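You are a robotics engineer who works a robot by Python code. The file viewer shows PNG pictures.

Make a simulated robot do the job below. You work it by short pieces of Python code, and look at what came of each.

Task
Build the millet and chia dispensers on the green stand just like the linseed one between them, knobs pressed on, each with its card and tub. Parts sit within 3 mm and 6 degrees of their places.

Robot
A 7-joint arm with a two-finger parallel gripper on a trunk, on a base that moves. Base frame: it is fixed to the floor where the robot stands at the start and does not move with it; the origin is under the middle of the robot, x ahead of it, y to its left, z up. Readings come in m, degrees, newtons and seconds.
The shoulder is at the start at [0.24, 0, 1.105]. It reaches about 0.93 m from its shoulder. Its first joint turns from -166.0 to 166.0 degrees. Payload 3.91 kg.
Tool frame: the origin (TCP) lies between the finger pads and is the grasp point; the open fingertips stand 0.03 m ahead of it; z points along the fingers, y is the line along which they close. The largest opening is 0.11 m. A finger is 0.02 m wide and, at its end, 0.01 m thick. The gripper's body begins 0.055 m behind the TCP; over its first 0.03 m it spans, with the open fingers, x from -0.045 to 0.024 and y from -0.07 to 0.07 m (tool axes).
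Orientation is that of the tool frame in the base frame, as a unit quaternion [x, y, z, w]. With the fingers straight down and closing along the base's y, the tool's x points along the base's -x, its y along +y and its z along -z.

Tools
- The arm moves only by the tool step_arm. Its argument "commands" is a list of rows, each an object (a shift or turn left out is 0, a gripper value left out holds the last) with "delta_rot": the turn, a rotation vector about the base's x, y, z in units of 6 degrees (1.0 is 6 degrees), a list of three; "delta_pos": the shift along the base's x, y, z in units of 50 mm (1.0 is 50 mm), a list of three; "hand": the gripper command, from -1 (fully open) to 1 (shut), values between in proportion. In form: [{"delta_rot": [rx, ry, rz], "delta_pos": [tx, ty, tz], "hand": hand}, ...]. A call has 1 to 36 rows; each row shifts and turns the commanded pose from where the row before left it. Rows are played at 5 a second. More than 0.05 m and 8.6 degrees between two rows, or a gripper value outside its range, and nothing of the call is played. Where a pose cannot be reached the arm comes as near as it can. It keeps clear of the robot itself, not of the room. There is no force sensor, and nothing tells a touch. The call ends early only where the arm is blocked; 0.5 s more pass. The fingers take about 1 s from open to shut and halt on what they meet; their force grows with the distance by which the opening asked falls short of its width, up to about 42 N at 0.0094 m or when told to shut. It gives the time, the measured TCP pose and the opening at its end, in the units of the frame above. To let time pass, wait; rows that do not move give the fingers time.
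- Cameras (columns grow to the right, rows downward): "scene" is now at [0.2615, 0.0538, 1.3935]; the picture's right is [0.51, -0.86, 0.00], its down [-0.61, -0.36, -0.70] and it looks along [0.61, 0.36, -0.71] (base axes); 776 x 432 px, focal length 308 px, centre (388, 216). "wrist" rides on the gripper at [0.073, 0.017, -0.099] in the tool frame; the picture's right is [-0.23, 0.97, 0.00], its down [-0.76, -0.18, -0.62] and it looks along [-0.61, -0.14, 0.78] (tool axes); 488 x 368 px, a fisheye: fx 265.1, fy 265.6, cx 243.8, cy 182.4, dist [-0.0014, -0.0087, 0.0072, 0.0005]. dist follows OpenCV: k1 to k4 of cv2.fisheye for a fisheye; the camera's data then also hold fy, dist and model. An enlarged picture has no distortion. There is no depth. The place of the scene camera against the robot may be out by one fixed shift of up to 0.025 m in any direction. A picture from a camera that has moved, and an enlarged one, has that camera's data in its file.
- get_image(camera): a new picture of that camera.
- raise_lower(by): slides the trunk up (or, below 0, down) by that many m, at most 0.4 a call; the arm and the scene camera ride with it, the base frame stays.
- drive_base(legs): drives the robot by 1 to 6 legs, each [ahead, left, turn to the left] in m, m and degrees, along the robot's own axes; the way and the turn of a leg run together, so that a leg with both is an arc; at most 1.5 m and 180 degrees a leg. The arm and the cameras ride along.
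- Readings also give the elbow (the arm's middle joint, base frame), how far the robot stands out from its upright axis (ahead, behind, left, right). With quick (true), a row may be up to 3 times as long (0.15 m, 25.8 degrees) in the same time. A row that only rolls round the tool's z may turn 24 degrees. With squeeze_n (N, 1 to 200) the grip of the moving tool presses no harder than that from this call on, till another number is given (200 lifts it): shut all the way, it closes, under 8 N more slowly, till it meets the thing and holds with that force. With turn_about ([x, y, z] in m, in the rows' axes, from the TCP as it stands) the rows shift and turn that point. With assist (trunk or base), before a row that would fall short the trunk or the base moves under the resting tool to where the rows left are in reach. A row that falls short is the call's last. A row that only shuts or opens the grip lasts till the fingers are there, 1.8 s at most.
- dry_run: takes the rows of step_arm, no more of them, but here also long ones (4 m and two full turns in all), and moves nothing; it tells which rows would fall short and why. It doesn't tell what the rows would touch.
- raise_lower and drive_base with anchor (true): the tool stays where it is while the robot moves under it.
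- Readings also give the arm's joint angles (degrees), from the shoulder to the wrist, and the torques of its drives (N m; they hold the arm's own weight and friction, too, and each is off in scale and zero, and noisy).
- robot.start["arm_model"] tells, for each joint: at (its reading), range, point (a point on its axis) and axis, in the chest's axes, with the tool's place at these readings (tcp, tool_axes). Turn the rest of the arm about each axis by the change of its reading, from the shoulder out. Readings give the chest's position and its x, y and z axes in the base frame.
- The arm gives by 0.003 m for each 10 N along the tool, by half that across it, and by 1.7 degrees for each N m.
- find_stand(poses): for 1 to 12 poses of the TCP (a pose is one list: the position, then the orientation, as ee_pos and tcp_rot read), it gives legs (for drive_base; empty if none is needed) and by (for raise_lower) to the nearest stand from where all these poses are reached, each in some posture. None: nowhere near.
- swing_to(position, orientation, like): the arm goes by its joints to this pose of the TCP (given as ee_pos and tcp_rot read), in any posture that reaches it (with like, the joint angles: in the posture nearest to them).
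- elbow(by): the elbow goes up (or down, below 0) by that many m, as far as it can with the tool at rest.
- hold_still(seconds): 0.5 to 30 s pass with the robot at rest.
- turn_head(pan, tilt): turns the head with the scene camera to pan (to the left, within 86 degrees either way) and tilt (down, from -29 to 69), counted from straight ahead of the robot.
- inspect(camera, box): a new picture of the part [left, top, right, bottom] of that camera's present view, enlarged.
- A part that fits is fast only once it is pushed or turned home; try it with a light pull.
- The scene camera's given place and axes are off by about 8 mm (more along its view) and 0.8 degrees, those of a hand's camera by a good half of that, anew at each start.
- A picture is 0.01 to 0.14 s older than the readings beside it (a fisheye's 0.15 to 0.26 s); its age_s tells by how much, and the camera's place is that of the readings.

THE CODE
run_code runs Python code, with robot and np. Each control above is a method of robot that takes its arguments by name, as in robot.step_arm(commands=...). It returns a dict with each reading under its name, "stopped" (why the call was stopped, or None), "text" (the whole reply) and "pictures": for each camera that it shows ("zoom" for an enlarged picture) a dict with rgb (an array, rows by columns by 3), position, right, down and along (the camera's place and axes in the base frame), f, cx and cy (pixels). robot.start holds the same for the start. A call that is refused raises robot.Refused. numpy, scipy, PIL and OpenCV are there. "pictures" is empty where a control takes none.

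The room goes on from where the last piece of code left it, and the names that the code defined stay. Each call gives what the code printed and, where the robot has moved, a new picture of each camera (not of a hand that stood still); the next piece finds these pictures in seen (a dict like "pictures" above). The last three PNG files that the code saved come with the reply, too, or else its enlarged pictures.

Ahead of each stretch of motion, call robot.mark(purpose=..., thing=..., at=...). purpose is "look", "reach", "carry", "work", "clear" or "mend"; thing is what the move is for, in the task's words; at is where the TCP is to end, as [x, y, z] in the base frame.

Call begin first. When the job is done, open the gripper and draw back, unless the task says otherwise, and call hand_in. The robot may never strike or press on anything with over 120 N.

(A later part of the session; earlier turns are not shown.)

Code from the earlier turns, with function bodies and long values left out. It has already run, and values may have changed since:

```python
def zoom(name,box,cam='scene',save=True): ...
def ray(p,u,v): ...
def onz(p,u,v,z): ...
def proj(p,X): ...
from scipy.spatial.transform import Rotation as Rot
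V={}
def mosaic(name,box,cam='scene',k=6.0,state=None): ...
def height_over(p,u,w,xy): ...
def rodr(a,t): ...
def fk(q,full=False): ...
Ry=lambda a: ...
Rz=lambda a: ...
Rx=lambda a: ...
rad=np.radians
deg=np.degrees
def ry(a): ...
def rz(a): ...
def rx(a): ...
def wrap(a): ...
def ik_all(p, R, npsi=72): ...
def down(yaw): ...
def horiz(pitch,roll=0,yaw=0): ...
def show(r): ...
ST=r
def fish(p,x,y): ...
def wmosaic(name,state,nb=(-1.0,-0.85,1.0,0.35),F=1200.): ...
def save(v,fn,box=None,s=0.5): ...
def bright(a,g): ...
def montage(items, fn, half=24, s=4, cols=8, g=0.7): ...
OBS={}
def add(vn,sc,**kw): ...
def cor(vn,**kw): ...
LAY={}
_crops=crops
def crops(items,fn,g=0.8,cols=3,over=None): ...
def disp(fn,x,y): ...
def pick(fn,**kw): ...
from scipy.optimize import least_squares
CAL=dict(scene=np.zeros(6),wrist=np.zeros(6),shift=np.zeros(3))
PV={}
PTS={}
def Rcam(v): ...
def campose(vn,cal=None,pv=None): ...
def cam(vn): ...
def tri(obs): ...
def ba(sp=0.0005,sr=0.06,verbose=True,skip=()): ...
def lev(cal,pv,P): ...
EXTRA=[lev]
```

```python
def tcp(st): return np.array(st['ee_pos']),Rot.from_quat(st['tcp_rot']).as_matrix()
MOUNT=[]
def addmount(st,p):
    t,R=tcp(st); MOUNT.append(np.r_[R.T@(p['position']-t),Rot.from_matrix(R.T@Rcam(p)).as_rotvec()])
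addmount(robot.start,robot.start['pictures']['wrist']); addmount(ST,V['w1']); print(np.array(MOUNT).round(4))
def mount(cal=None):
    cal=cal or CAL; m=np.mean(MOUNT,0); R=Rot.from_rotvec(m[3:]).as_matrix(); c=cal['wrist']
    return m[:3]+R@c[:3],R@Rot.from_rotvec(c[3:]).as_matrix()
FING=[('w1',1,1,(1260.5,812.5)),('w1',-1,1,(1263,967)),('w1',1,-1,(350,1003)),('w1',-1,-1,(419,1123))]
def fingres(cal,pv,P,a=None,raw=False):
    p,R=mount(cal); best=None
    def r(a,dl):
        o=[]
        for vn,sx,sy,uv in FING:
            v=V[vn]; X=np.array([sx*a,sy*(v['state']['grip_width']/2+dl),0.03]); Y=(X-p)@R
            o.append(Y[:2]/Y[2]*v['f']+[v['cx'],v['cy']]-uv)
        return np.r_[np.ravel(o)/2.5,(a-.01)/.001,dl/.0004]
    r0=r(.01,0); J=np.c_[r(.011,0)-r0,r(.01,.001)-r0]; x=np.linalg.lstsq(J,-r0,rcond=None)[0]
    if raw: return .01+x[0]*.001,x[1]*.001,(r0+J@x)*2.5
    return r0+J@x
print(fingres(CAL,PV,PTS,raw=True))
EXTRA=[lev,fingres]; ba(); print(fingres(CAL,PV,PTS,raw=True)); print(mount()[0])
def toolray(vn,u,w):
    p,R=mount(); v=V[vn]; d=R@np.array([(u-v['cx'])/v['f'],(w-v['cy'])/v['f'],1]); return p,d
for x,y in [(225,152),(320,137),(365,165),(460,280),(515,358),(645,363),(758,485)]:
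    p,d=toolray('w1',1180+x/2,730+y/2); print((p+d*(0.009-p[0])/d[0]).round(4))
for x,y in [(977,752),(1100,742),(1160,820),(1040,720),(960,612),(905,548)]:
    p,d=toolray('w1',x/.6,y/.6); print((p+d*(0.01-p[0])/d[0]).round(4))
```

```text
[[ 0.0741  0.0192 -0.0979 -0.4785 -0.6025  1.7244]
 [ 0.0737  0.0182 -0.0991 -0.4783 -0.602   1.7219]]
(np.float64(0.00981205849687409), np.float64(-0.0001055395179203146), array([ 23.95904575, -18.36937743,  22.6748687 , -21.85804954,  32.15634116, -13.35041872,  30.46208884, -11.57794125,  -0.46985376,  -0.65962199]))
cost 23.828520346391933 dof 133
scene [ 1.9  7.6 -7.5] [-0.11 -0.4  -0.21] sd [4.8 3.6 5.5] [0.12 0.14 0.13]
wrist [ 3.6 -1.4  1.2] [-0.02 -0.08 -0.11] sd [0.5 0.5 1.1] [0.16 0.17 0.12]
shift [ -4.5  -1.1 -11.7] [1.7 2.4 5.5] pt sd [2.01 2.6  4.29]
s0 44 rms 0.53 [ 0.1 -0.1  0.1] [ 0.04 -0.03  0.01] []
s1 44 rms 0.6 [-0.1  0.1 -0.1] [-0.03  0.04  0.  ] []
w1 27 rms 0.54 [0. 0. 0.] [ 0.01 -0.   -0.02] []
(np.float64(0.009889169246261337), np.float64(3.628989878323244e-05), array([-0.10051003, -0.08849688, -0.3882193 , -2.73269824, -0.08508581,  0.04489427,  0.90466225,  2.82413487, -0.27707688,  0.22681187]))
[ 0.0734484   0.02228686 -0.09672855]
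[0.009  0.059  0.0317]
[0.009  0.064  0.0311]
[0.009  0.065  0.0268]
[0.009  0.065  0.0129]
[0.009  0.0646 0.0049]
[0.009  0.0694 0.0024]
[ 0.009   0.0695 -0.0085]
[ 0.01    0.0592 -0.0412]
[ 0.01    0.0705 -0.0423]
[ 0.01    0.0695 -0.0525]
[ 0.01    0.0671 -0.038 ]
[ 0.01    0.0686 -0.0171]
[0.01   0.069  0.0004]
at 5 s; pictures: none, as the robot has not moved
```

```python
from scipy.ndimage import map_coordinates, gaussian_filter1d
def circ(c,r,n=48,a0=0,a1=360,R=np.eye(3)):
    a=rad(np.linspace(a0,a1,n)); return np.array(c)+np.c_[r*np.cos(a),r*np.sin(a),0*a]@R.T
def seg(a,b,n=12,m=0.08): 
    t=np.linspace(m,1-m,n)[:,None]; return np.array(a)*(1-t)+np.array(b)*t
def edges(vn,P,rng):
    v=V[vn]; T=np.gradient(P,axis=0); T/=np.linalg.norm(T,axis=1)[:,None]; N=np.c_[-T[:,1],T[:,0]]
    s=np.arange(-rng-3,rng+3.01,0.5); prof=0
    for k in (-2,-1,0,1,2):
        Q=P[:,None,:]+N[:,None,:]*s[None,:,None]+T[:,None,:]*k
        prof=prof+np.stack([map_coordinates(v['rgb'][...,c],[Q[...,1],Q[...,0]],order=1,output=float) for c in range(3)],-1)/5
    prof=np.sqrt(prof+4)*16
    g=np.linalg.norm(gaussian_filter1d(prof,1.6,axis=1,order=1),axis=2)*2
    gw=g*np.exp(-(s/(rng*1.2))**2/2)*(np.abs(s)<=rng); i=np.clip(gw.argmax(1),1,len(s)-2); k=np.arange(len(P))
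    a,b,c=g[k,i-1],g[k,i],g[k,i+1]; off=s[i]+0.5*np.clip(0.5*(a-c)/(a-2*b+c-1e-9),-1,1)
    ok=(b>2.0)&(b>=a)&(b>=c)&(P[:,0]>5)&(P[:,1]>5)&(P[:,0]<v['rgb'].shape[1]-5)&(P[:,1]<v['rgb'].shape[0]-5)
    return P+N*off[:,None],N,ok
def efit(model,x0,rngs=(6,3,2),prior=None,verbose=True):
    # model(x)-> list of (view, Nx3 polyline)
    x=np.array(x0,float); xi=x.copy(); cams={}
    def pr(x): return [(vn,proj(cams.setdefault(vn,None) or cams.__setitem__(vn,cam(vn)) or cams[vn],L)) for vn,L in model(x)]
    for rng in rngs:
        E=[edges(vn,P,rng) for vn,P in pr(x)]
        def res(x):
            o=np.concatenate([((P-Q)*N).sum(1)[ok] for (vn,P),(Q,N,ok) in zip(pr(x),E)])
            return np.r_[o,(x-xi)/np.array(prior)] if prior is not None else o
        s=least_squares(res,x,loss='cauchy',f_scale=0.8,x_scale='jac'); x=s.x
    if verbose:
        per={}
        for (vn,P),(Q,N,ok) in zip(pr(x),E): per.setdefault(vn,[]).append(np.where(ok,np.abs(((P-Q)*N).sum(1)),9))
        print({vn:(round(float(np.median(np.concatenate(e))),2),round(float((np.concatenate(e)<1).mean()),2)) for vn,e in per.items()},x.round(4))
    return x
P=PTS; zd=np.mean([P[k][2] for k in('dFL','dFR','dBL','dBR')]); zt=np.mean([P[k][2] for k in('hR_bFR','hL_bFR','hL_bBR')]); print('deck',zd,'table',zt)
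hR=efit(lambda x:[(vn,circ([x[0],x[1],zd],x[2])) for vn in('s0','s1','w1')],[*np.mean([P['gR_'+k] for k in('FL','FR','BL','BR')],0)[:2],.0275])
c=onz(cam('s1'),1176,763,zd)
hL=efit(lambda x:[(vn,circ([x[0],x[1],zd],x[2])) for vn in('s0','s1')],[c[0],c[1],.0275])
print(np.linalg.norm(hL[:2]-hR[:2]),deg(np.arctan2(*(hL-hR)[[1,0]]))-90, deg(np.arctan2(*(P['dBL']-P['dBR'])[[1,0]]))-90)
F={}
for k in('fun1','fun2'):
    F[k]=efit(lambda x:[(vn,circ(x[:3],x[3])) for vn in('s0','s1','w1')],[*P[k],.0225],rngs=(3,2))
f=F['fun1']
ov=[circ(f[:3],f[3]),(circ(f[:3]-[0,0,.002],.0255),(0,255,255)),(circ(f[:3]-[0,0,.012],.0255),(0,255,255)),(circ(f[:3]-[0,0,.012],.0335),(0,255,0)),(circ(f[:3]-[0,0,.015],.0335),(0,255,0)),(circ([f[0],f[1],zt],.017),(255,255,0))]
crops([('s0',2200,950,130,2),('s1',2485,665,130,2),('w1',975,995,130,2)],'a.png',over=ov)
```

```text
deck 0.9006705096983398 table 0.7758143297869683
{'s0': (0.19, 0.94), 's1': (0.34, 0.85), 'w1': (0.38, 0.9)} [0.785  0.1237 0.0282]
{'s0': (0.2, 0.83), 's1': (0.34, 0.81)} [0.7235 0.3885 0.0281]
0.27181794499309453 13.06635840831305 13.069035191858433
{'s0': (9.0, 0.33), 's1': (9.0, 0.21), 'w1': (9.0, 0.29)} [ 0.9253 -0.0682  0.8241  0.0228]
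{'s0': (0.22, 0.71), 's1': (0.19, 0.73), 'w1': (0.18, 1.0)} [ 1.0652 -0.0271  0.8243  0.0243]
at 5 s; pictures: a.png
```

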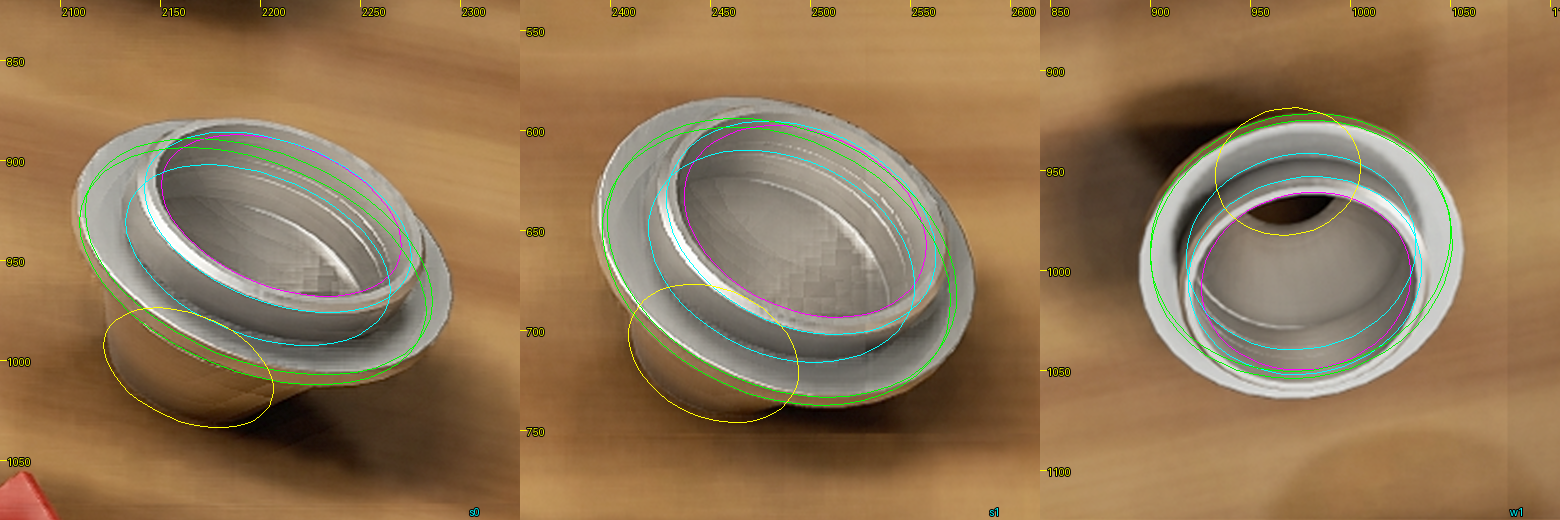

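```python
F['fun1']=f=efit(lambda x:[(vn,circ(x[:3],x[3])) for vn in('s0','s1','w1')],[*P['fun1'],.0243],rngs=(3,2))
fl=efit(lambda x:[('w1',circ([f[0],f[1],x[0]],x[1])),('s1',circ([f[0],f[1],x[0]],x[1],a0=-60,a1=90)),('s0',circ([f[0],f[1],x[0]],x[1],a0=60,a1=110))],[f[2]-.011,.036],rngs=(5,3,2))
ov=[circ(f[:3],f[3]),(circ(f[:3]-[0,0,.002],.027),(0,255,255)),(circ([f[0],f[1],fl[0]],.027),(0,255,255)),(circ([f[0],f[1],fl[0]],fl[1]),(0,255,0)),(circ([f[0],f[1],fl[0]-.003],fl[1]),(0,255,0)),(circ([f[0],f[1],zt],.016),(255,255,0))]
crops([('s0',2200,950,130,2),('s1',2485,665,130,2),('w1',975,995,130,2)],'a.png',over=ov)
crops([('s0',1330,720,190,2),('s1',1590,720,190,2),('w1',2240,620,280,760/560),('s0',1310,900,190,2)],'b.png',cols=2,g=0.6)
crops([('s0',1740,610,190,2),('s1',1950,420,200,1.9),('s0',1240,480,190,2),('s1',1330,310,200,1.9)],'c.png',cols=2)
```

```text
{'s0': (0.14, 0.81), 's1': (0.19, 0.83), 'w1': (0.12, 0.96)} [ 0.9272 -0.0684  0.8239  0.0245]
{'w1': (0.38, 0.79), 's1': (0.16, 0.94), 's0': (0.21, 0.79)} [0.8134 0.0361]
at 5 s; pictures: a.png, b.png, c.png
```

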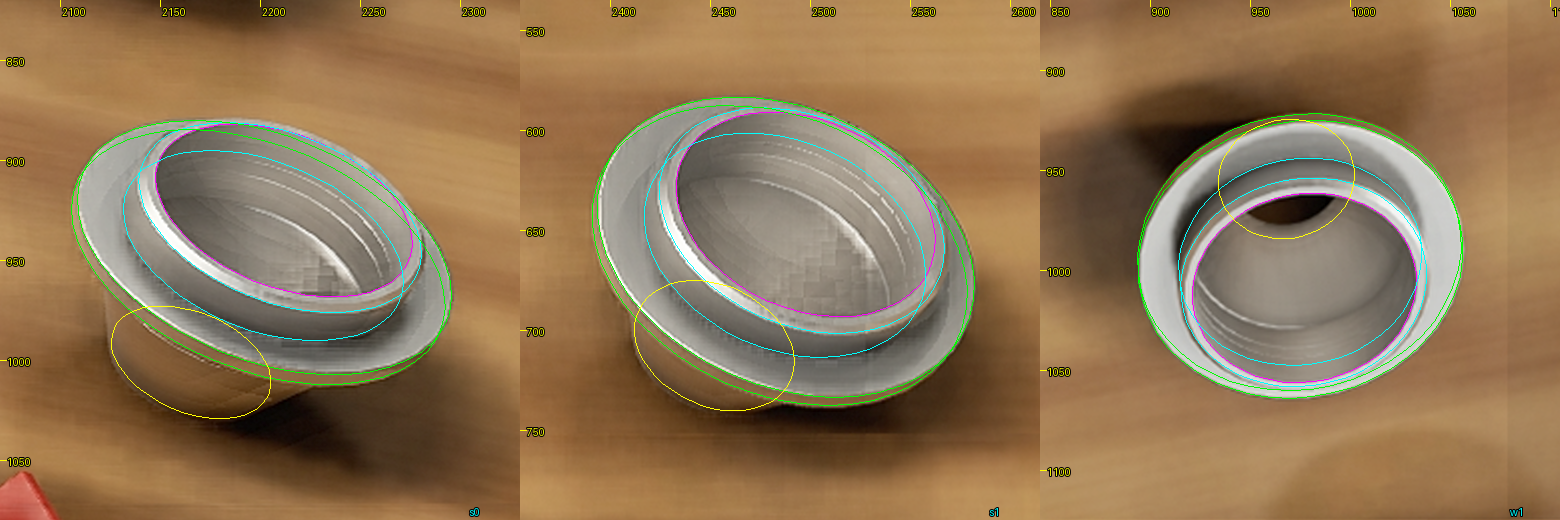

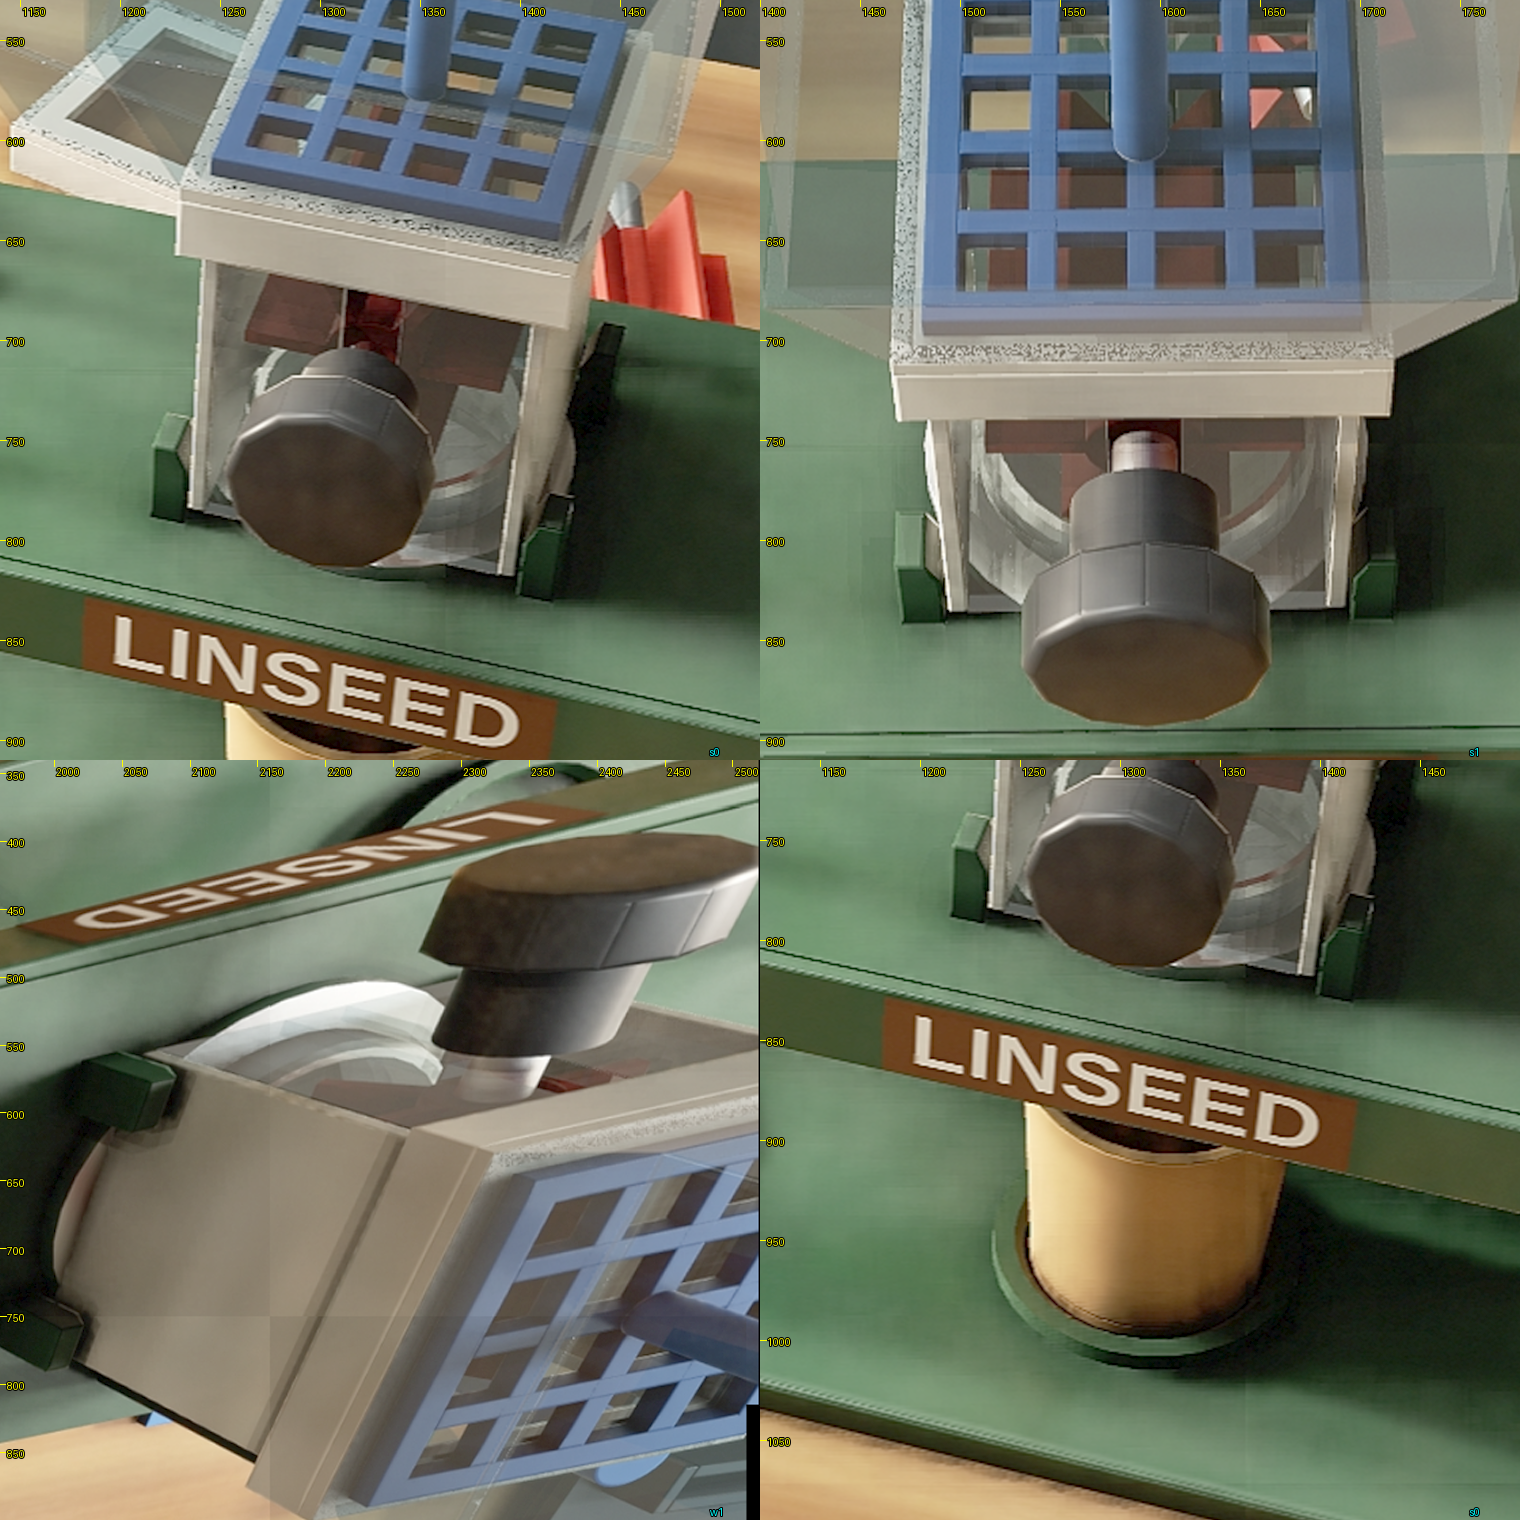

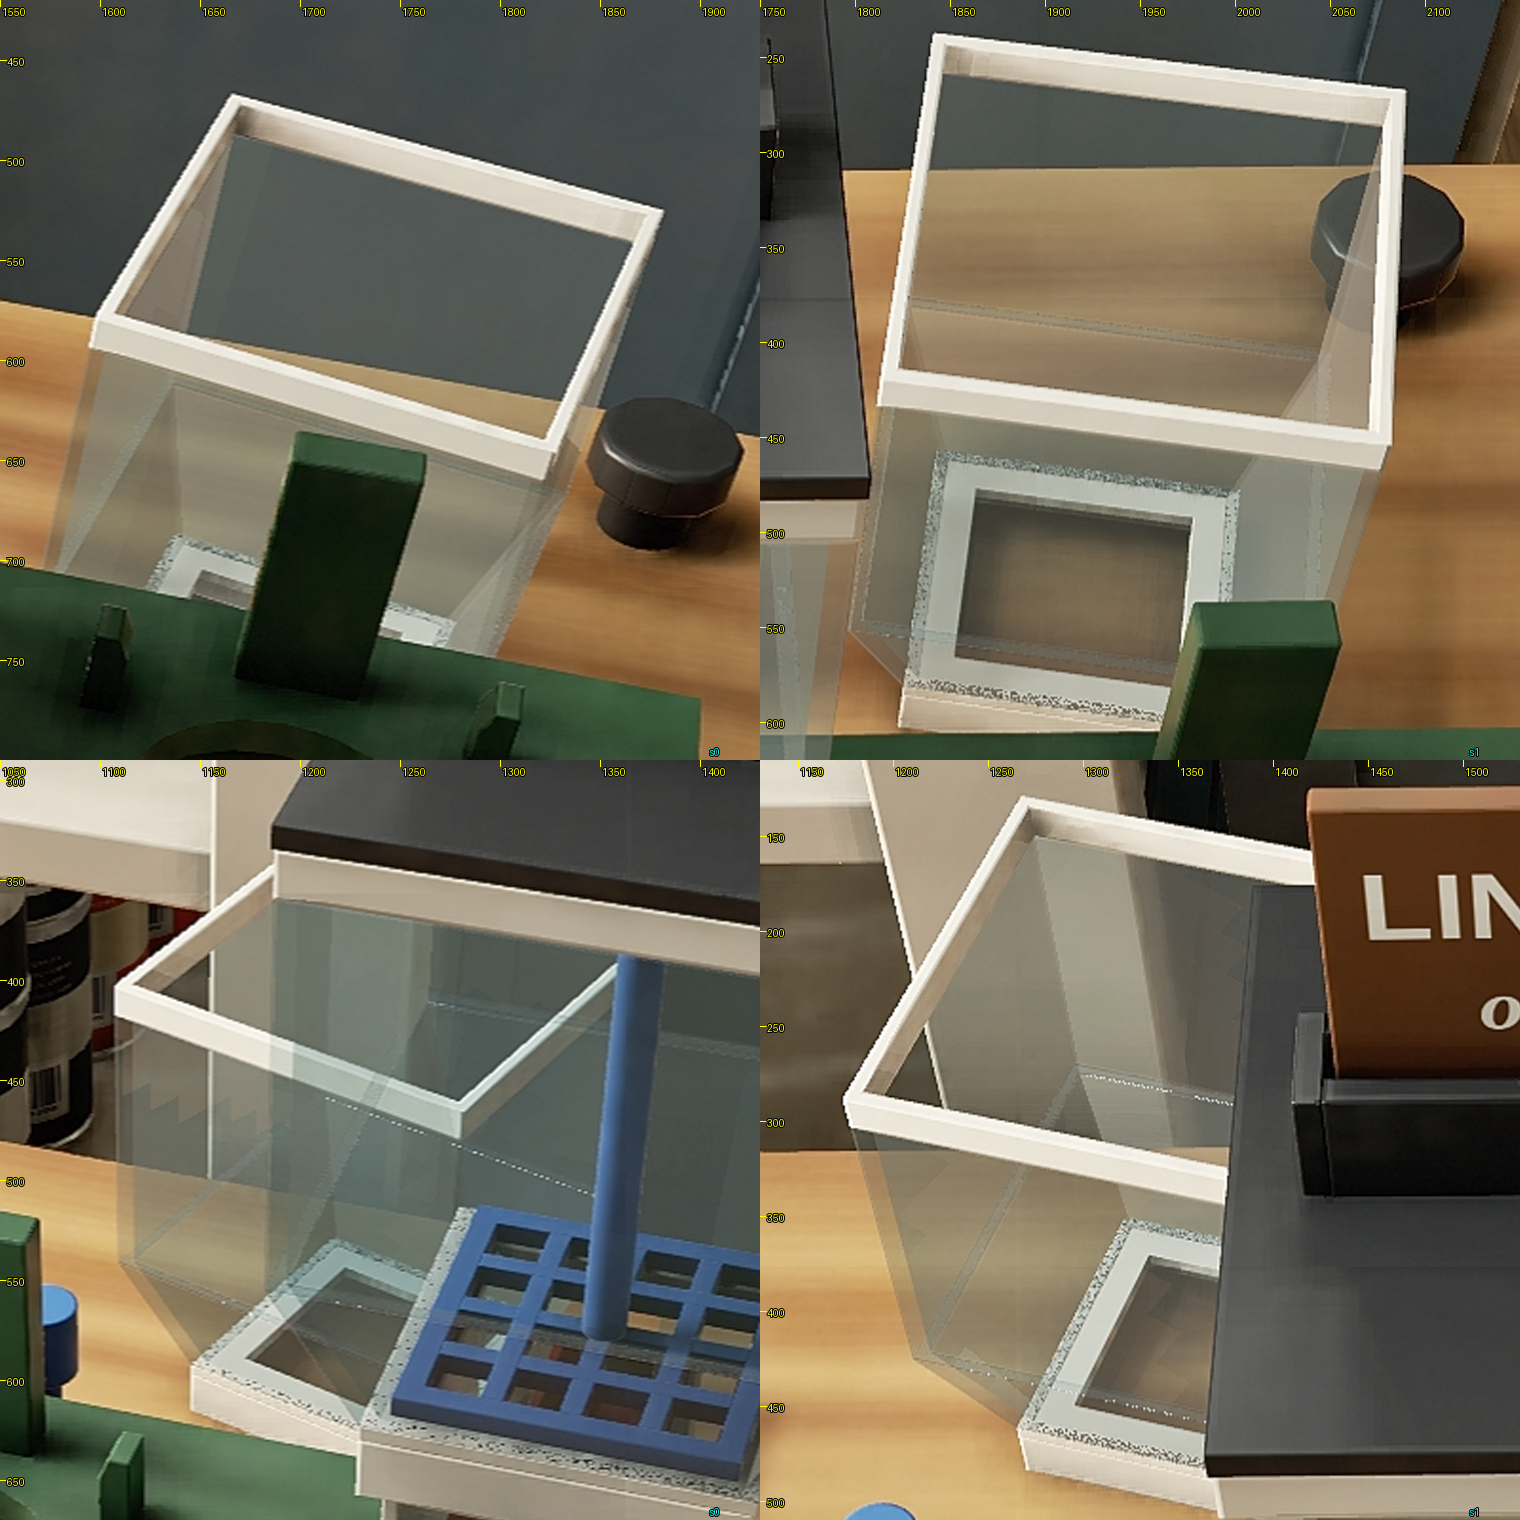

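```python
pick('c',h2_BL=[(233,94),(935,34)],h2_BR=[(664,211),(1406,90)],h2_FR=[(553,451),(1391,443)],h2_FL=[(96,315),(880,378)],h1_FL=[(114,984),(843,1101)],h1_FR=[(462,1106)],h1_BL=[(1022,796)])
add('w1',1/.6,h1_FR=(1282,648),h1_BL=(1329,769))
TH=rad(13.067); TO=np.r_[(hL[:2]+hR[:2])/2,0]
def toW(p): return np.array(p,float)@rz(TH).T+TO
def toT(p): return (np.array(p,float)-TO)@rz(TH)
def RW(R): return rz(TH)@R
def t3(n): return toT(tri([(k[0],x) for k,x in OBS.items() if k[1]==n]))
for n in sorted({k[1] for k in OBS}):
    if n[:2] in('h1','h2','gR','pR','r1','lF','lB','fu','hR','hL','cT','dF','dB'): print(n,t3(n).round(4),end='; ')
from scipy.spatial.transform import Slerp
def hand(w): return float(np.clip(1-2*w/0.11,-1,1))
CMD={}
def setcmd(st): CMD['p'],CMD['R']=tcp(st)
setcmd(ST); CMD['w']=0.11
def path(wps,v=0.2,w=35.,acc=0.5,vend=None,blend=0.03):
    # wps: list of (posW,R or None,width or None); smooth rows from the commanded pose
    Ps=[CMD['p']];Rs=[CMD['R']];Ws=[CMD['w']]
    for p,R,wd in wps: Ps.append(np.array(p,float));Rs.append(Rs[-1] if R is None else R);Ws.append(Ws[-1] if wd is None else wd)
    Ps=np.array(Ps); rot=Rot.from_matrix(np.array(Rs))
    L=[max(np.linalg.norm(Ps[i+1]-Ps[i]),deg((rot[i+1]*rot[i].inv()).magnitude())*v/w,1e-5) for i in range(len(wps))]
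    S=np.r_[0,np.cumsum(L)]; sl=Slerp(S,rot); tot=S[-1]
    def at(s):
        b=min(blend,s,tot-s); ss=np.clip(s+b*np.linspace(-1,1,9),0,tot)
        return np.array([np.interp(ss,S,Ps[:,k]).mean() for k in range(3)]),sl(ss).mean().as_matrix(),np.interp(s,S,Ws)
    ss=np.linspace(0,tot,400); vv=np.minimum(v,np.minimum(np.sqrt(2*acc*ss+1e-4),np.sqrt(2*(vend or acc)*(tot-ss)+1e-4)))
    tt=np.r_[0,np.cumsum(np.diff(ss)/((vv[1:]+vv[:-1])/2))]; n=max(1,int(np.ceil(tt[-1]/0.2)))
    return [at(np.interp(tt[-1]*(i+1)/n,tt,ss)) for i in range(n)]
def rows(tr,grip=True):
    p,R=CMD['p'],CMD['R']; out=[]
    for p2,R2,wd in tr:
        r=dict(delta_pos=[float(x) for x in (p2-p)/0.05],delta_rot=[float(x) for x in deg(Rot.from_matrix(R2@R.T).as_rotvec())/6])
        if grip: r['hand']=hand(wd)
        out.append(r); p,R=p2,R2
    return out
LOG=[]
def state(r):
    global ST
    ST={k:x for k,x in r.items() if k!='pictures'}; LOG.append(ST); return ST
def report():
    p,R=tcp(ST); print('t',ST['t'],'stop',ST['stopped'],'T',toT(p).round(4),'err mm',((p-CMD['p'])@rz(TH)*1e3).round(1),'deg',deg(Rot.from_matrix(R@CMD['R'].T).as_rotvec()@rz(TH)).round(2),'w',ST['grip_width'],'\n q',ST['joint angles'],'tau',ST['joint torques'],'elbowT',toT(ST['elbow']).round(3),'chest z',ST['chest position'][2])
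def run(tr,**kw):
    grip=any(abs(t[2]-CMD['w'])>1e-6 for t in tr)
    for i in range(0,len(tr),36):
        c=tr[i:i+36]; r=robot.step_arm(commands=rows(c,grip),**kw); state(r)
        CMD['p'],CMD['R'],CMD['w']=c[-1]
        if r['stopped']: print('STOPPED',r['text']); break
    report(); return r
def go(wps,kw={},**k): return run(path(wps,**k),**kw)
f=F['fun1']; tgt=np.array([f[0],f[1],f[2]+0.021+0.07])
robot.mark(purpose='reach',thing='funnel',at=[f[0],f[1],f[2]+0.021])
tr=path([(tgt+[0,0,0.04],RW(down(0)),0.075),(tgt,None,None)]); print(len(tr),robot.dry_run(commands=rows(tr))['text'])
r=run(tr); print(r['pictures'].keys())
```

```text
cTL [0.0031 0.0352 1.1588]; cTR [ 0.0024 -0.0353  1.1592]; dBL [0.0598 0.2112 0.9012]; dBR [ 0.0605 -0.2115  0.9003]; dFL [-0.0505  0.2111  0.9008]; dFR [-0.0502 -0.2113  0.9002]; fun1 [ 0.0939 -0.355   0.8249]; fun2 [ 0.2374 -0.3457  0.8254]; gR_BL [ 0.0258 -0.0989  0.9191]; gR_BR [ 0.026  -0.1729  0.9187]; gR_FL [-0.0268 -0.0991  0.9198]; gR_FR [-0.0261 -0.1728  0.9185]; h1_BL [0.3035 0.1344 0.9084]; h1_FL [0.21   0.1623 0.9085]; h1_FR [0.1843 0.0682 0.9039]; h2_BL [ 0.2377 -0.1012  0.9063]; h2_BR [ 0.2206 -0.1979  0.9053]; h2_FL [ 0.1416 -0.0826  0.9064]; h2_FR [ 0.1238 -0.1791  0.906 ]; hL_BL [-0.1086  0.2972  0.8509]; hL_BR [-0.1114  0.2351  0.85  ]; hL_FL [-0.1712  0.3005  0.8505]; hL_FR [-0.1741  0.2383  0.8496]; hL_bBR [-0.1119  0.235   0.7751]; hL_bFR [-0.1743  0.2377  0.7761]; hR_BL [-0.1036 -0.1792  0.8505]; hR_BR [-0.1107 -0.2416  0.8504]; hR_FL [-0.166  -0.1723  0.8509]; hR_FR [-0.1729 -0.2346  0.8504]; hR_bFR [-0.1733 -0.2345  0.7759]; lBR [ 0.0509 -0.0498  1.103 ]; lFL [-0.0485  0.0496  1.1032]; lFR [-0.0485 -0.05    1.1033]; pR_BL [ 0.0476 -0.1241  0.9548]; pR_BR [ 0.048  -0.1476  0.9547]; pR_FL [ 0.0391 -0.1238  0.9537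]; pR_FR [ 0.0392 -0.1478  0.9537]; pR_bFL [ 0.0381 -0.1245  0.9017]; pR_bFR [ 0.0394 -0.1483  0.9003]; r1_Hf [-0.0033 -0.2719  0.7965]; r1_Hn [-0.0504 -0.2933  0.7963]; r1_Lf [ 0.0013 -0.2831  0.8179]; r1_Ln [-0.046  -0.304   0.8179]; r1_Rf [ 0.0115 -0.3048  0.8173]; r1_Rn [-0.0359 -0.3262  0.8174]; 11 every row is in reach
t 7.5 stop None T [ 0.095  -0.3556  0.9131] err mm [-0.1 -0.3 -1.8] deg [-0.1   0.13  0.15] w 0.0748 
 q [85.3, 90.2, -95.6, 92.2, 89.9, -84.5, 5.8] tau [-0.85, 17.39, 9.79, -0.14, -0.02, 0.07, 0.0] elbowT [-0.266 -0.358  1.155] chest z 1.1564
dict_keys([])
at 7 s; pictures: scene, wrist
```

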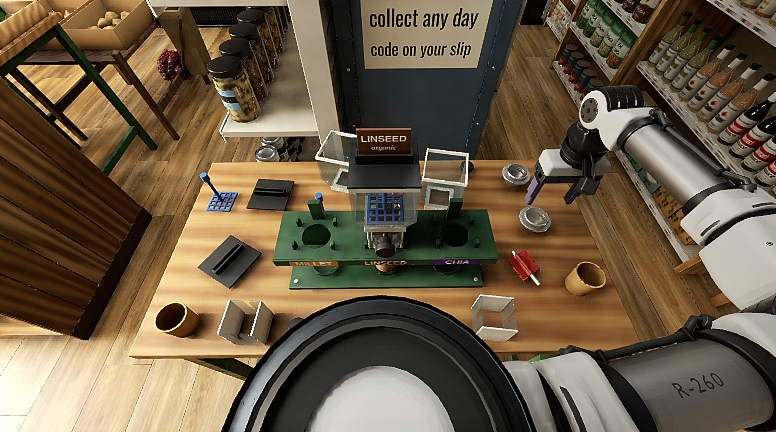

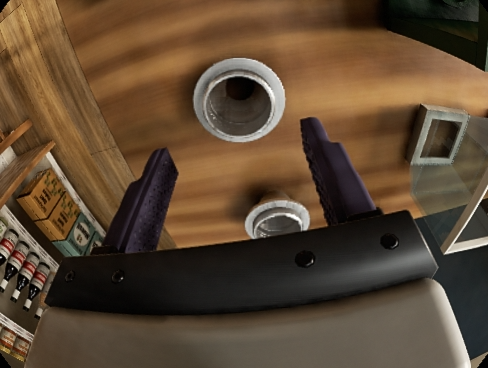

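```python
print(seen['wrist']['position'],seen['scene']['position'])
v=wmosaic('w2',ST,nb=(-0.65,-0.8,1.2,0.3)); print(v['position'])
addmount(ST,v); print(np.array(MOUNT).round(4))
v=mosaic('s2',[440,90,700,290],state=ST); print(v['position'])
save(V['w2'],'a.png',s=0.7); save(V['s2'],'b.png',s=1)
```

```text
[ 0.8502 -0.0687  1.0129] [0.4616 0.1873 1.4282]
[ 0.8502 -0.0687  1.0129]
[[ 0.0741  0.0192 -0.0979 -0.4785 -0.6025  1.7244]
 [ 0.0737  0.0182 -0.0991 -0.4783 -0.602   1.7219]
 [ 0.0752  0.0175 -0.0997 -0.4792 -0.6014  1.7234]]
[0.4616 0.1873 1.4282]
at 7 s; pictures: a.png, b.png
```

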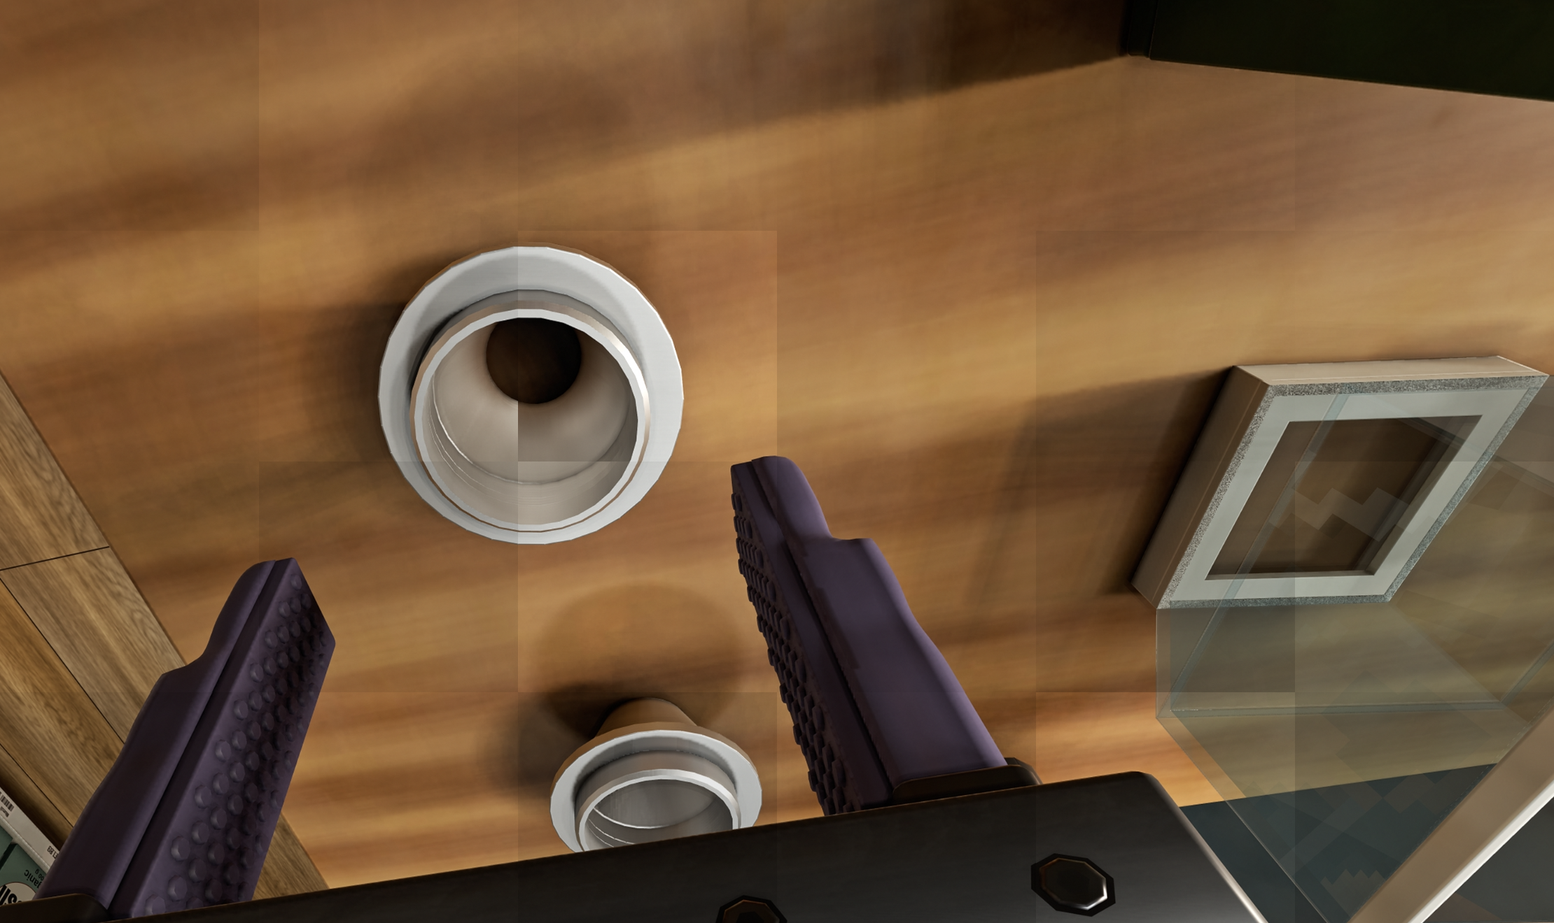

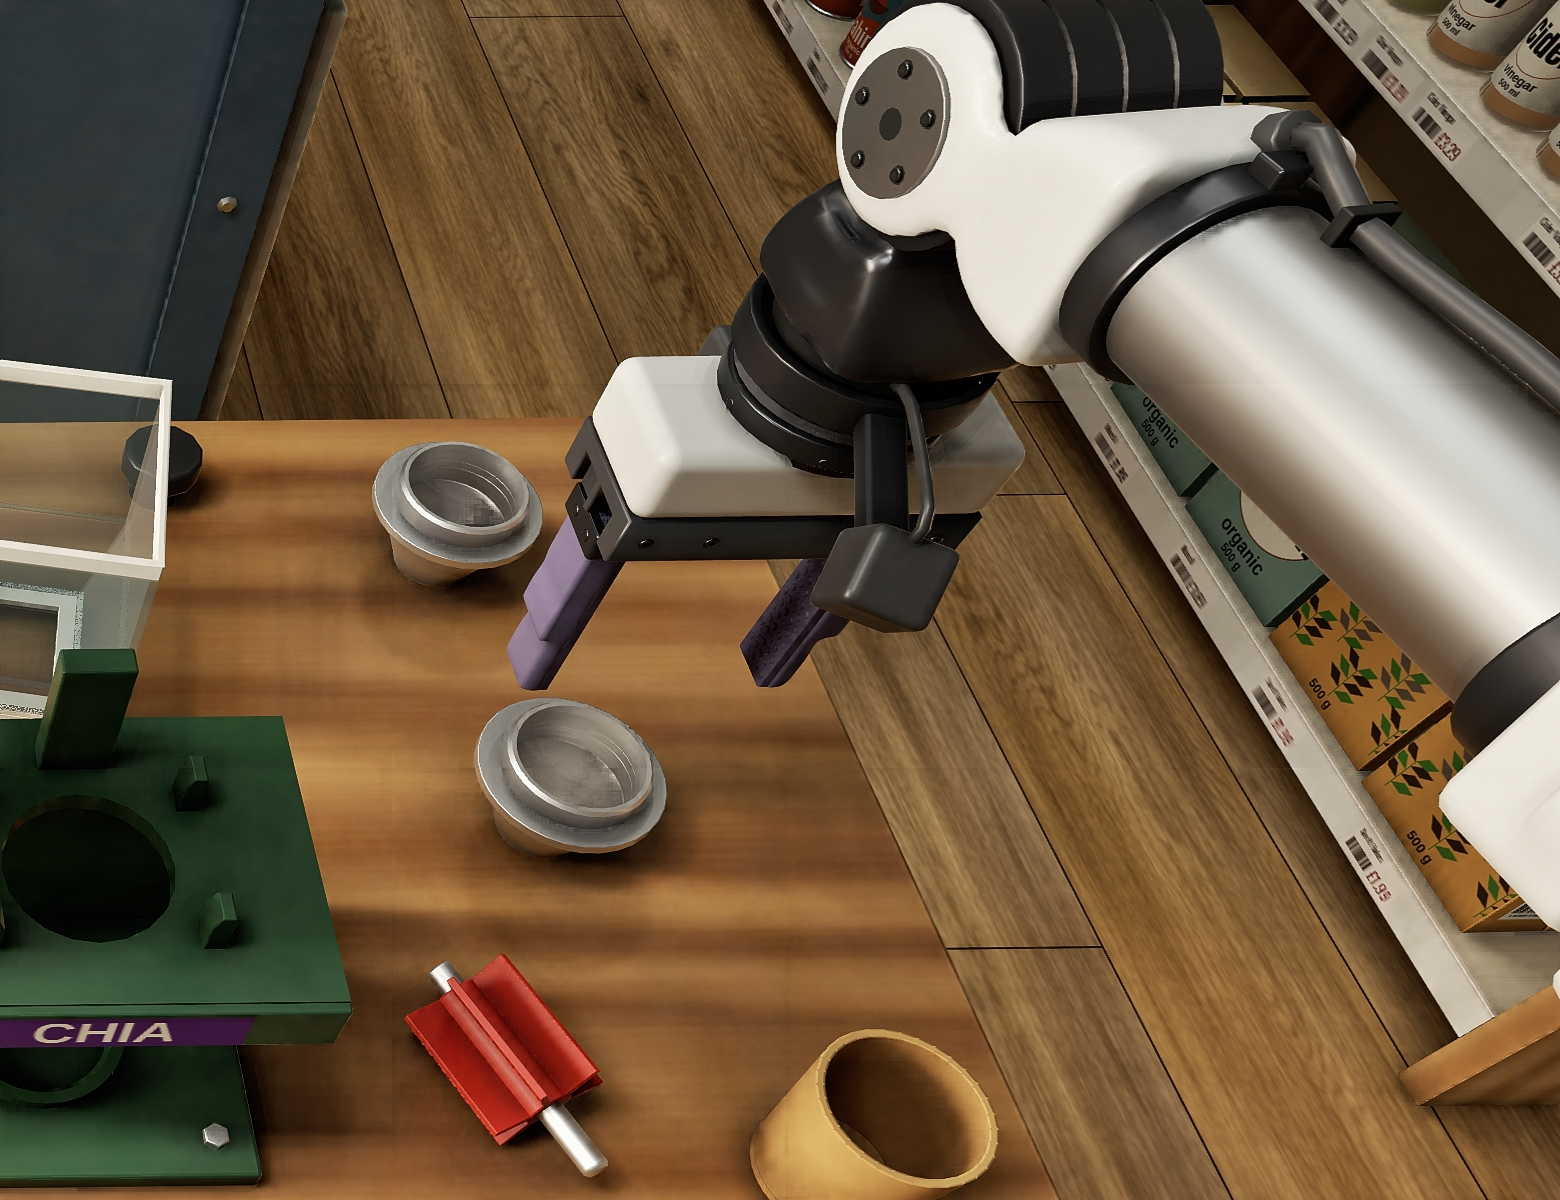

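```python
def toolpose(wv,cal=None,pv=None):
    p,R=campose(wv,cal,pv); mp,mR=mount(cal); Rt=R@mR.T; return p-Rt@mp,Rt
def fingpts(wv,w=None):
    p,R=toolpose(wv); w=w or V[wv]['state']['grip_width']
    return {(sx,sy):p+R@np.array([sx*.0099,sy*w/2,.03]) for sx in(1,-1) for sy in(1,-1)}
fp=fingpts('w2'); it=[]
for vn in('w2','s2'):
    for k,x in fp.items(): it.append((vn,str(k),*proj(cam(vn),x)[0]))
for n in ['dBR','dFR','bR','pR_BL','pR_BR','pR_FR','gR_FR','gR_BR','r1_Rn','r1_Rf','r1_Hf','r1_Hn']: it.append(('s2',n,*proj(cam('s2'),PTS[n])[0]))
for n in ['h2_FR','h2_BR']: it.append(('s2',n,*proj(cam('s2'),toW(t3(n)))[0]))
montage(it,'a.png',g=0.55); IT=it
for vn in('w2','s2'):
    efit(lambda x:[(vn,circ([x[0],x[1],f[2]],x[2]))],[f[0],f[1],f[3]],rngs=(8,4,2))
crops([('w2',760,570,260,1.5),('s2',575,775,130,3)],'b.png',over=[circ(f[:3],f[3]),(circ([f[0],f[1],fl[0]],fl[1]),(0,255,0))])
```

```text
{'w2': (0.14, 0.92)} [ 0.9268 -0.0693  0.0248]
{'s2': (0.57, 0.6)} [ 0.9283 -0.0695  0.0254]
at 7 s; pictures: a.png, b.png
```

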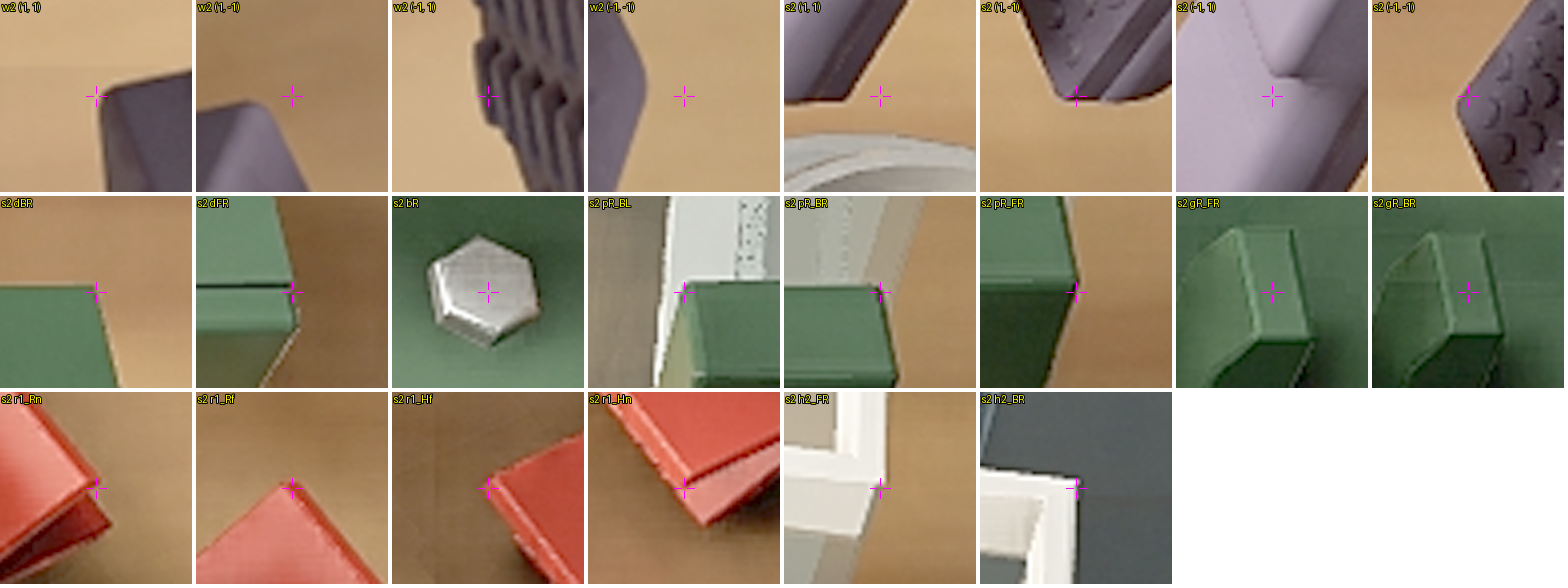

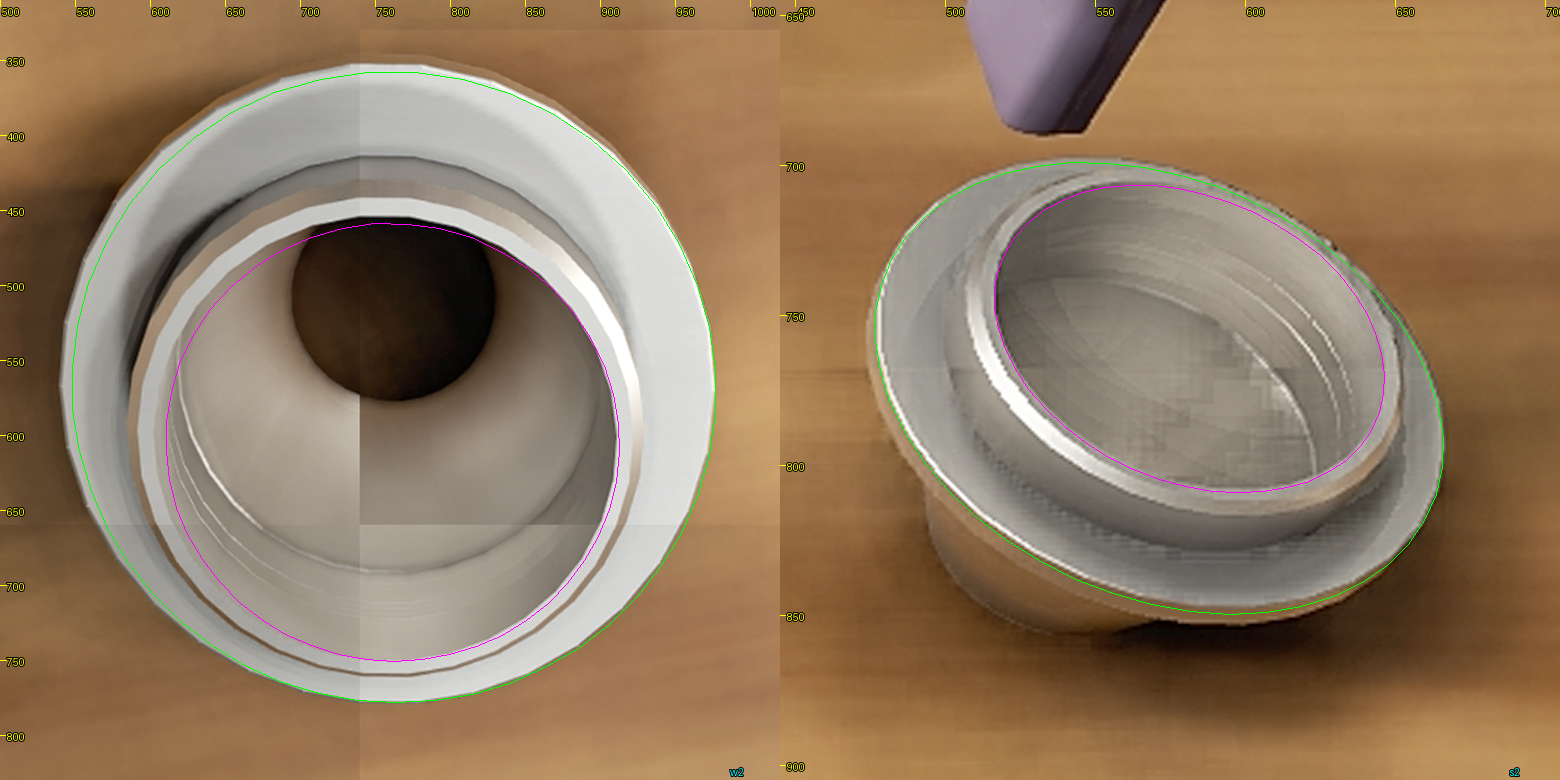

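```python
def adj(it,d):
    out={}
    for (vn,n,u,w),x in zip(it,d):
        if x is not None: out[(vn,n)]=np.array([u+x[0],w+x[1]])
    return out
o=adj(IT,[(.5,-1),(-7.5,.5),None,(-9,-2),(-8.5,1),(-4,1),None,(-3.5,2.5),(0,-1.7),(0,-1.7),(-.5,-1.7),(0,-2.5),(0,-2),(.3,-2),(.5,-2),(0,-2),(0,-1.5),(0,-2),(0,-1.5),(.5,-1.5),(1,-1.5),(.5,-2.3)])
SF=[]
for (vn,n),x in o.items():
    if n[0]=='(':
        sx,sy=eval(n)
        (FING if vn[0]=='w' else SF).append((vn,sx,sy,tuple(x)))
    else: OBS[(vn,n)]=x
def circobs(vn,name,c,r,rngs=(8,4,2)):
    x=efit(lambda x:[(vn,circ([x[0],x[1],c[2]],x[2]))],[c[0],c[1],r],rngs=rngs,verbose=False)
    cm=cam(vn); C=np.array([x[0],x[1],c[2]]); OBS[(vn,name)]=proj(cm,C)[0]
    RADS[(vn,name)]=x[2]/np.linalg.norm(C-cm['position']); return x
RADS={}
for vn in('s0','s1','w1'):
    for k in('fun1','fun2'): print(vn,k,circobs(vn,k,F[k],.0245,(3,2)).round(4))
print(circobs('w2','fun1',np.array([.9268,-.0693,f[2]]),.0248,(3,2)))
def sfres(cal,pv,P):
    o=[]
    for vn,sx,sy,uv in SF:
        wv='w'+vn[1:]; t,Rt=toolpose(wv,cal,pv); X=t+Rt@np.array([sx*.0099,sy*(V[wv]['state']['grip_width']/2+.0005),.03])
        p,R=campose(vn,cal,pv); Y=(X-p)@R; v=V[vn]; o.append((Y[:2]/Y[2]*v['f']+[v['cx'],v['cy']]-uv)/1.2)
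    return np.ravel(o)
def radres(cal,pv,P):
    o=[]
    for grp in ('fun','hol'):
        ks=[k for k in RADS if k[1][:3]==grp and k[1] in P]
        if len(ks)<2: continue
        r=np.array([RADS[k]*np.linalg.norm(P[k[1]]-campose(k[0],cal,pv)[0]) for k in ks]); w=np.array([RADS[k]*V[k[0]]['f']/r_/0.4 for k,r_ in zip(ks,r)])
        o.append((r-np.average(r,weights=w**2))*w)
    return np.concatenate(o)
EXTRA=[lev,fingres,sfres,radres]; ba(sp=0.0006); print(fingres(CAL,PV,PTS,raw=True),sfres(CAL,PV,PTS).round(1),radres(CAL,PV,PTS).round(1)); print(mount()[0]); print(PTS['fun1'],PTS['dBR'],PTS['hR_bFR'])
```

```text
s0 fun1 [ 0.9273 -0.0684  0.0245]
s0 fun2 [ 1.0664 -0.0277  0.0253]
s1 fun1 [ 0.9272 -0.0684  0.0245]
s1 fun2 [ 1.0652 -0.027   0.0244]
w1 fun1 [ 0.9272 -0.0685  0.0244]
w1 fun2 [ 1.065  -0.0272  0.0243]
[ 0.92679925 -0.06928436  0.02481012]
cost 63.42763235562997 dof 189
scene [ 6.9  7.9 -3.8] [-0.12 -0.39 -0.25] sd [2.6 3.6 4.5] [0.1  0.1  0.11]
wrist [ 3.8 -1.4  0.5] [-0.12  0.03 -0.06] sd [0.4 0.4 0.9] [0.13 0.12 0.1 ]
shift [-4.8  1.2 -9.5] [1.6 2.2 5.3] pt sd [1.01 0.88 1.28]
s0 50 rms 1.9 [ 0.3 -0.2  0.2] [ 0.04 -0.01 -0.  ] [('h1_FR', np.float64(12.8))]
s1 50 rms 0.57 [-0.1  0.2 -0.1] [-0.02  0.01 -0.  ] []
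s2 14 rms 0.24 [-0.2 -0.  -0.1] [-0.01  0.01  0.02] []
w1 29 rms 0.69 [ 0.1 -0.3 -0.1] [ 0.01  0.   -0.04] []
w2 1 rms 0.26 [-0.1  0.4  0.1] [ 0.01 -0.   -0.  ] []
(np.float64(0.009879116376236681), np.float64(0.000513120744710996), array([ 0.12298466, -0.16267009, -0.38980713, -4.28224162, -0.80699333,  0.60537219, -0.26270422,  2.23996587, -1.32303729, -0.42929356,  1.0371316 , -0.41061952,  2.6746759 ,  1.16485634,
       -0.30220906,  3.20700465])) [ 0.9  0.1 -0.1  0.3 -0.4 -1.1] [-0.   3.7  0.  -0.5 -0.4 -0.9 -0.6]
[ 0.07424441  0.02216458 -0.0976016 ]
[ 0.92487023 -0.0681726   0.8290702 ] [0.85883055 0.06277738 0.9051154 ] [ 0.63897554 -0.01184804  0.78165649]
at 7 s; pictures: none, as the robot has not moved
```

```python
for k in [('s0','fun2')]: RADS.pop(k); OBS[k]=proj(cam('s0'),PTS['fun2'])[0]*0+disp('b',0,0)[1]*0+np.array([2025+280/2,605+201/2])
for k in [('w1','h1_FR'),('s0','h1_FR')]: OBS.pop(k)
ba(sp=0.0006); print(radres(CAL,PV,PTS).round(1),sfres(CAL,PV,PTS).round(1)); print(PTS['fun1'],PTS['dBR'],PTS['hR_bFR'])
f1=PTS['fun1'].copy()
print('tool now',toolpose('w2')[0],CMD['p'])
r=go([(f1+[0,0,0.03-0.0105+0.003],None,0.066)],v=0.1,acc=0.3)
```

```text
cost 29.355604714219844 dof 187
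scene [ 6.7  8.  -4. ] [-0.09 -0.39 -0.28] sd [2.6 3.6 4.5] [0.1  0.1  0.11]
wrist [ 4.  -1.5  0.9] [-0.12 -0.03 -0.11] sd [0.4 0.4 0.9] [0.13 0.12 0.1 ]
shift [ -4.8   0.6 -10.2] [1.6 2.2 5.3] pt sd [0.97 0.88 1.25]
s0 49 rms 0.52 [ 0.2 -0.2  0.2] [ 0.04 -0.03 -0.  ] []
s1 50 rms 0.58 [-0.1  0.2 -0. ] [-0.02  0.02 -0.  ] []
s2 14 rms 0.23 [-0.1 -0.  -0.2] [-0.01  0.02  0.02] []
w1 28 rms 0.55 [ 0.1 -0.1  0. ] [ 0.   -0.   -0.03] []
w2 1 rms 0.18 [-0.1  0.2 -0. ] [ 0.01 -0.   -0.  ] []
[ 0.4  0.5  0.   0.  -0.4 -0.2] [ 0.8  0.1 -0.1  0.4 -0.5 -1. ]
[ 0.92479453 -0.06841896  0.82918716] [0.85883527 0.06245903 0.90496495] [ 0.63912336 -0.01225004  0.7813946 ]
tool now [ 0.9265077  -0.06945934  0.9138613 ] [ 0.9272162  -0.06843899  0.91494192]
t 9.2 stop None T [ 0.0923 -0.3541  0.8517] err mm [-0.5  0.5  0. ] deg [0.03 0.23 0.15] w 0.0699 
 q [84.8, 85.6, -100.3, 90.7, 85.4, -80.0, 5.5] tau [-1.3, 16.49, 9.22, -0.27, 0.0, 0.05, -0.03] elbowT [-0.26  -0.355  1.126] chest z 1.1575
at 9 s; pictures: scene, wrist
```

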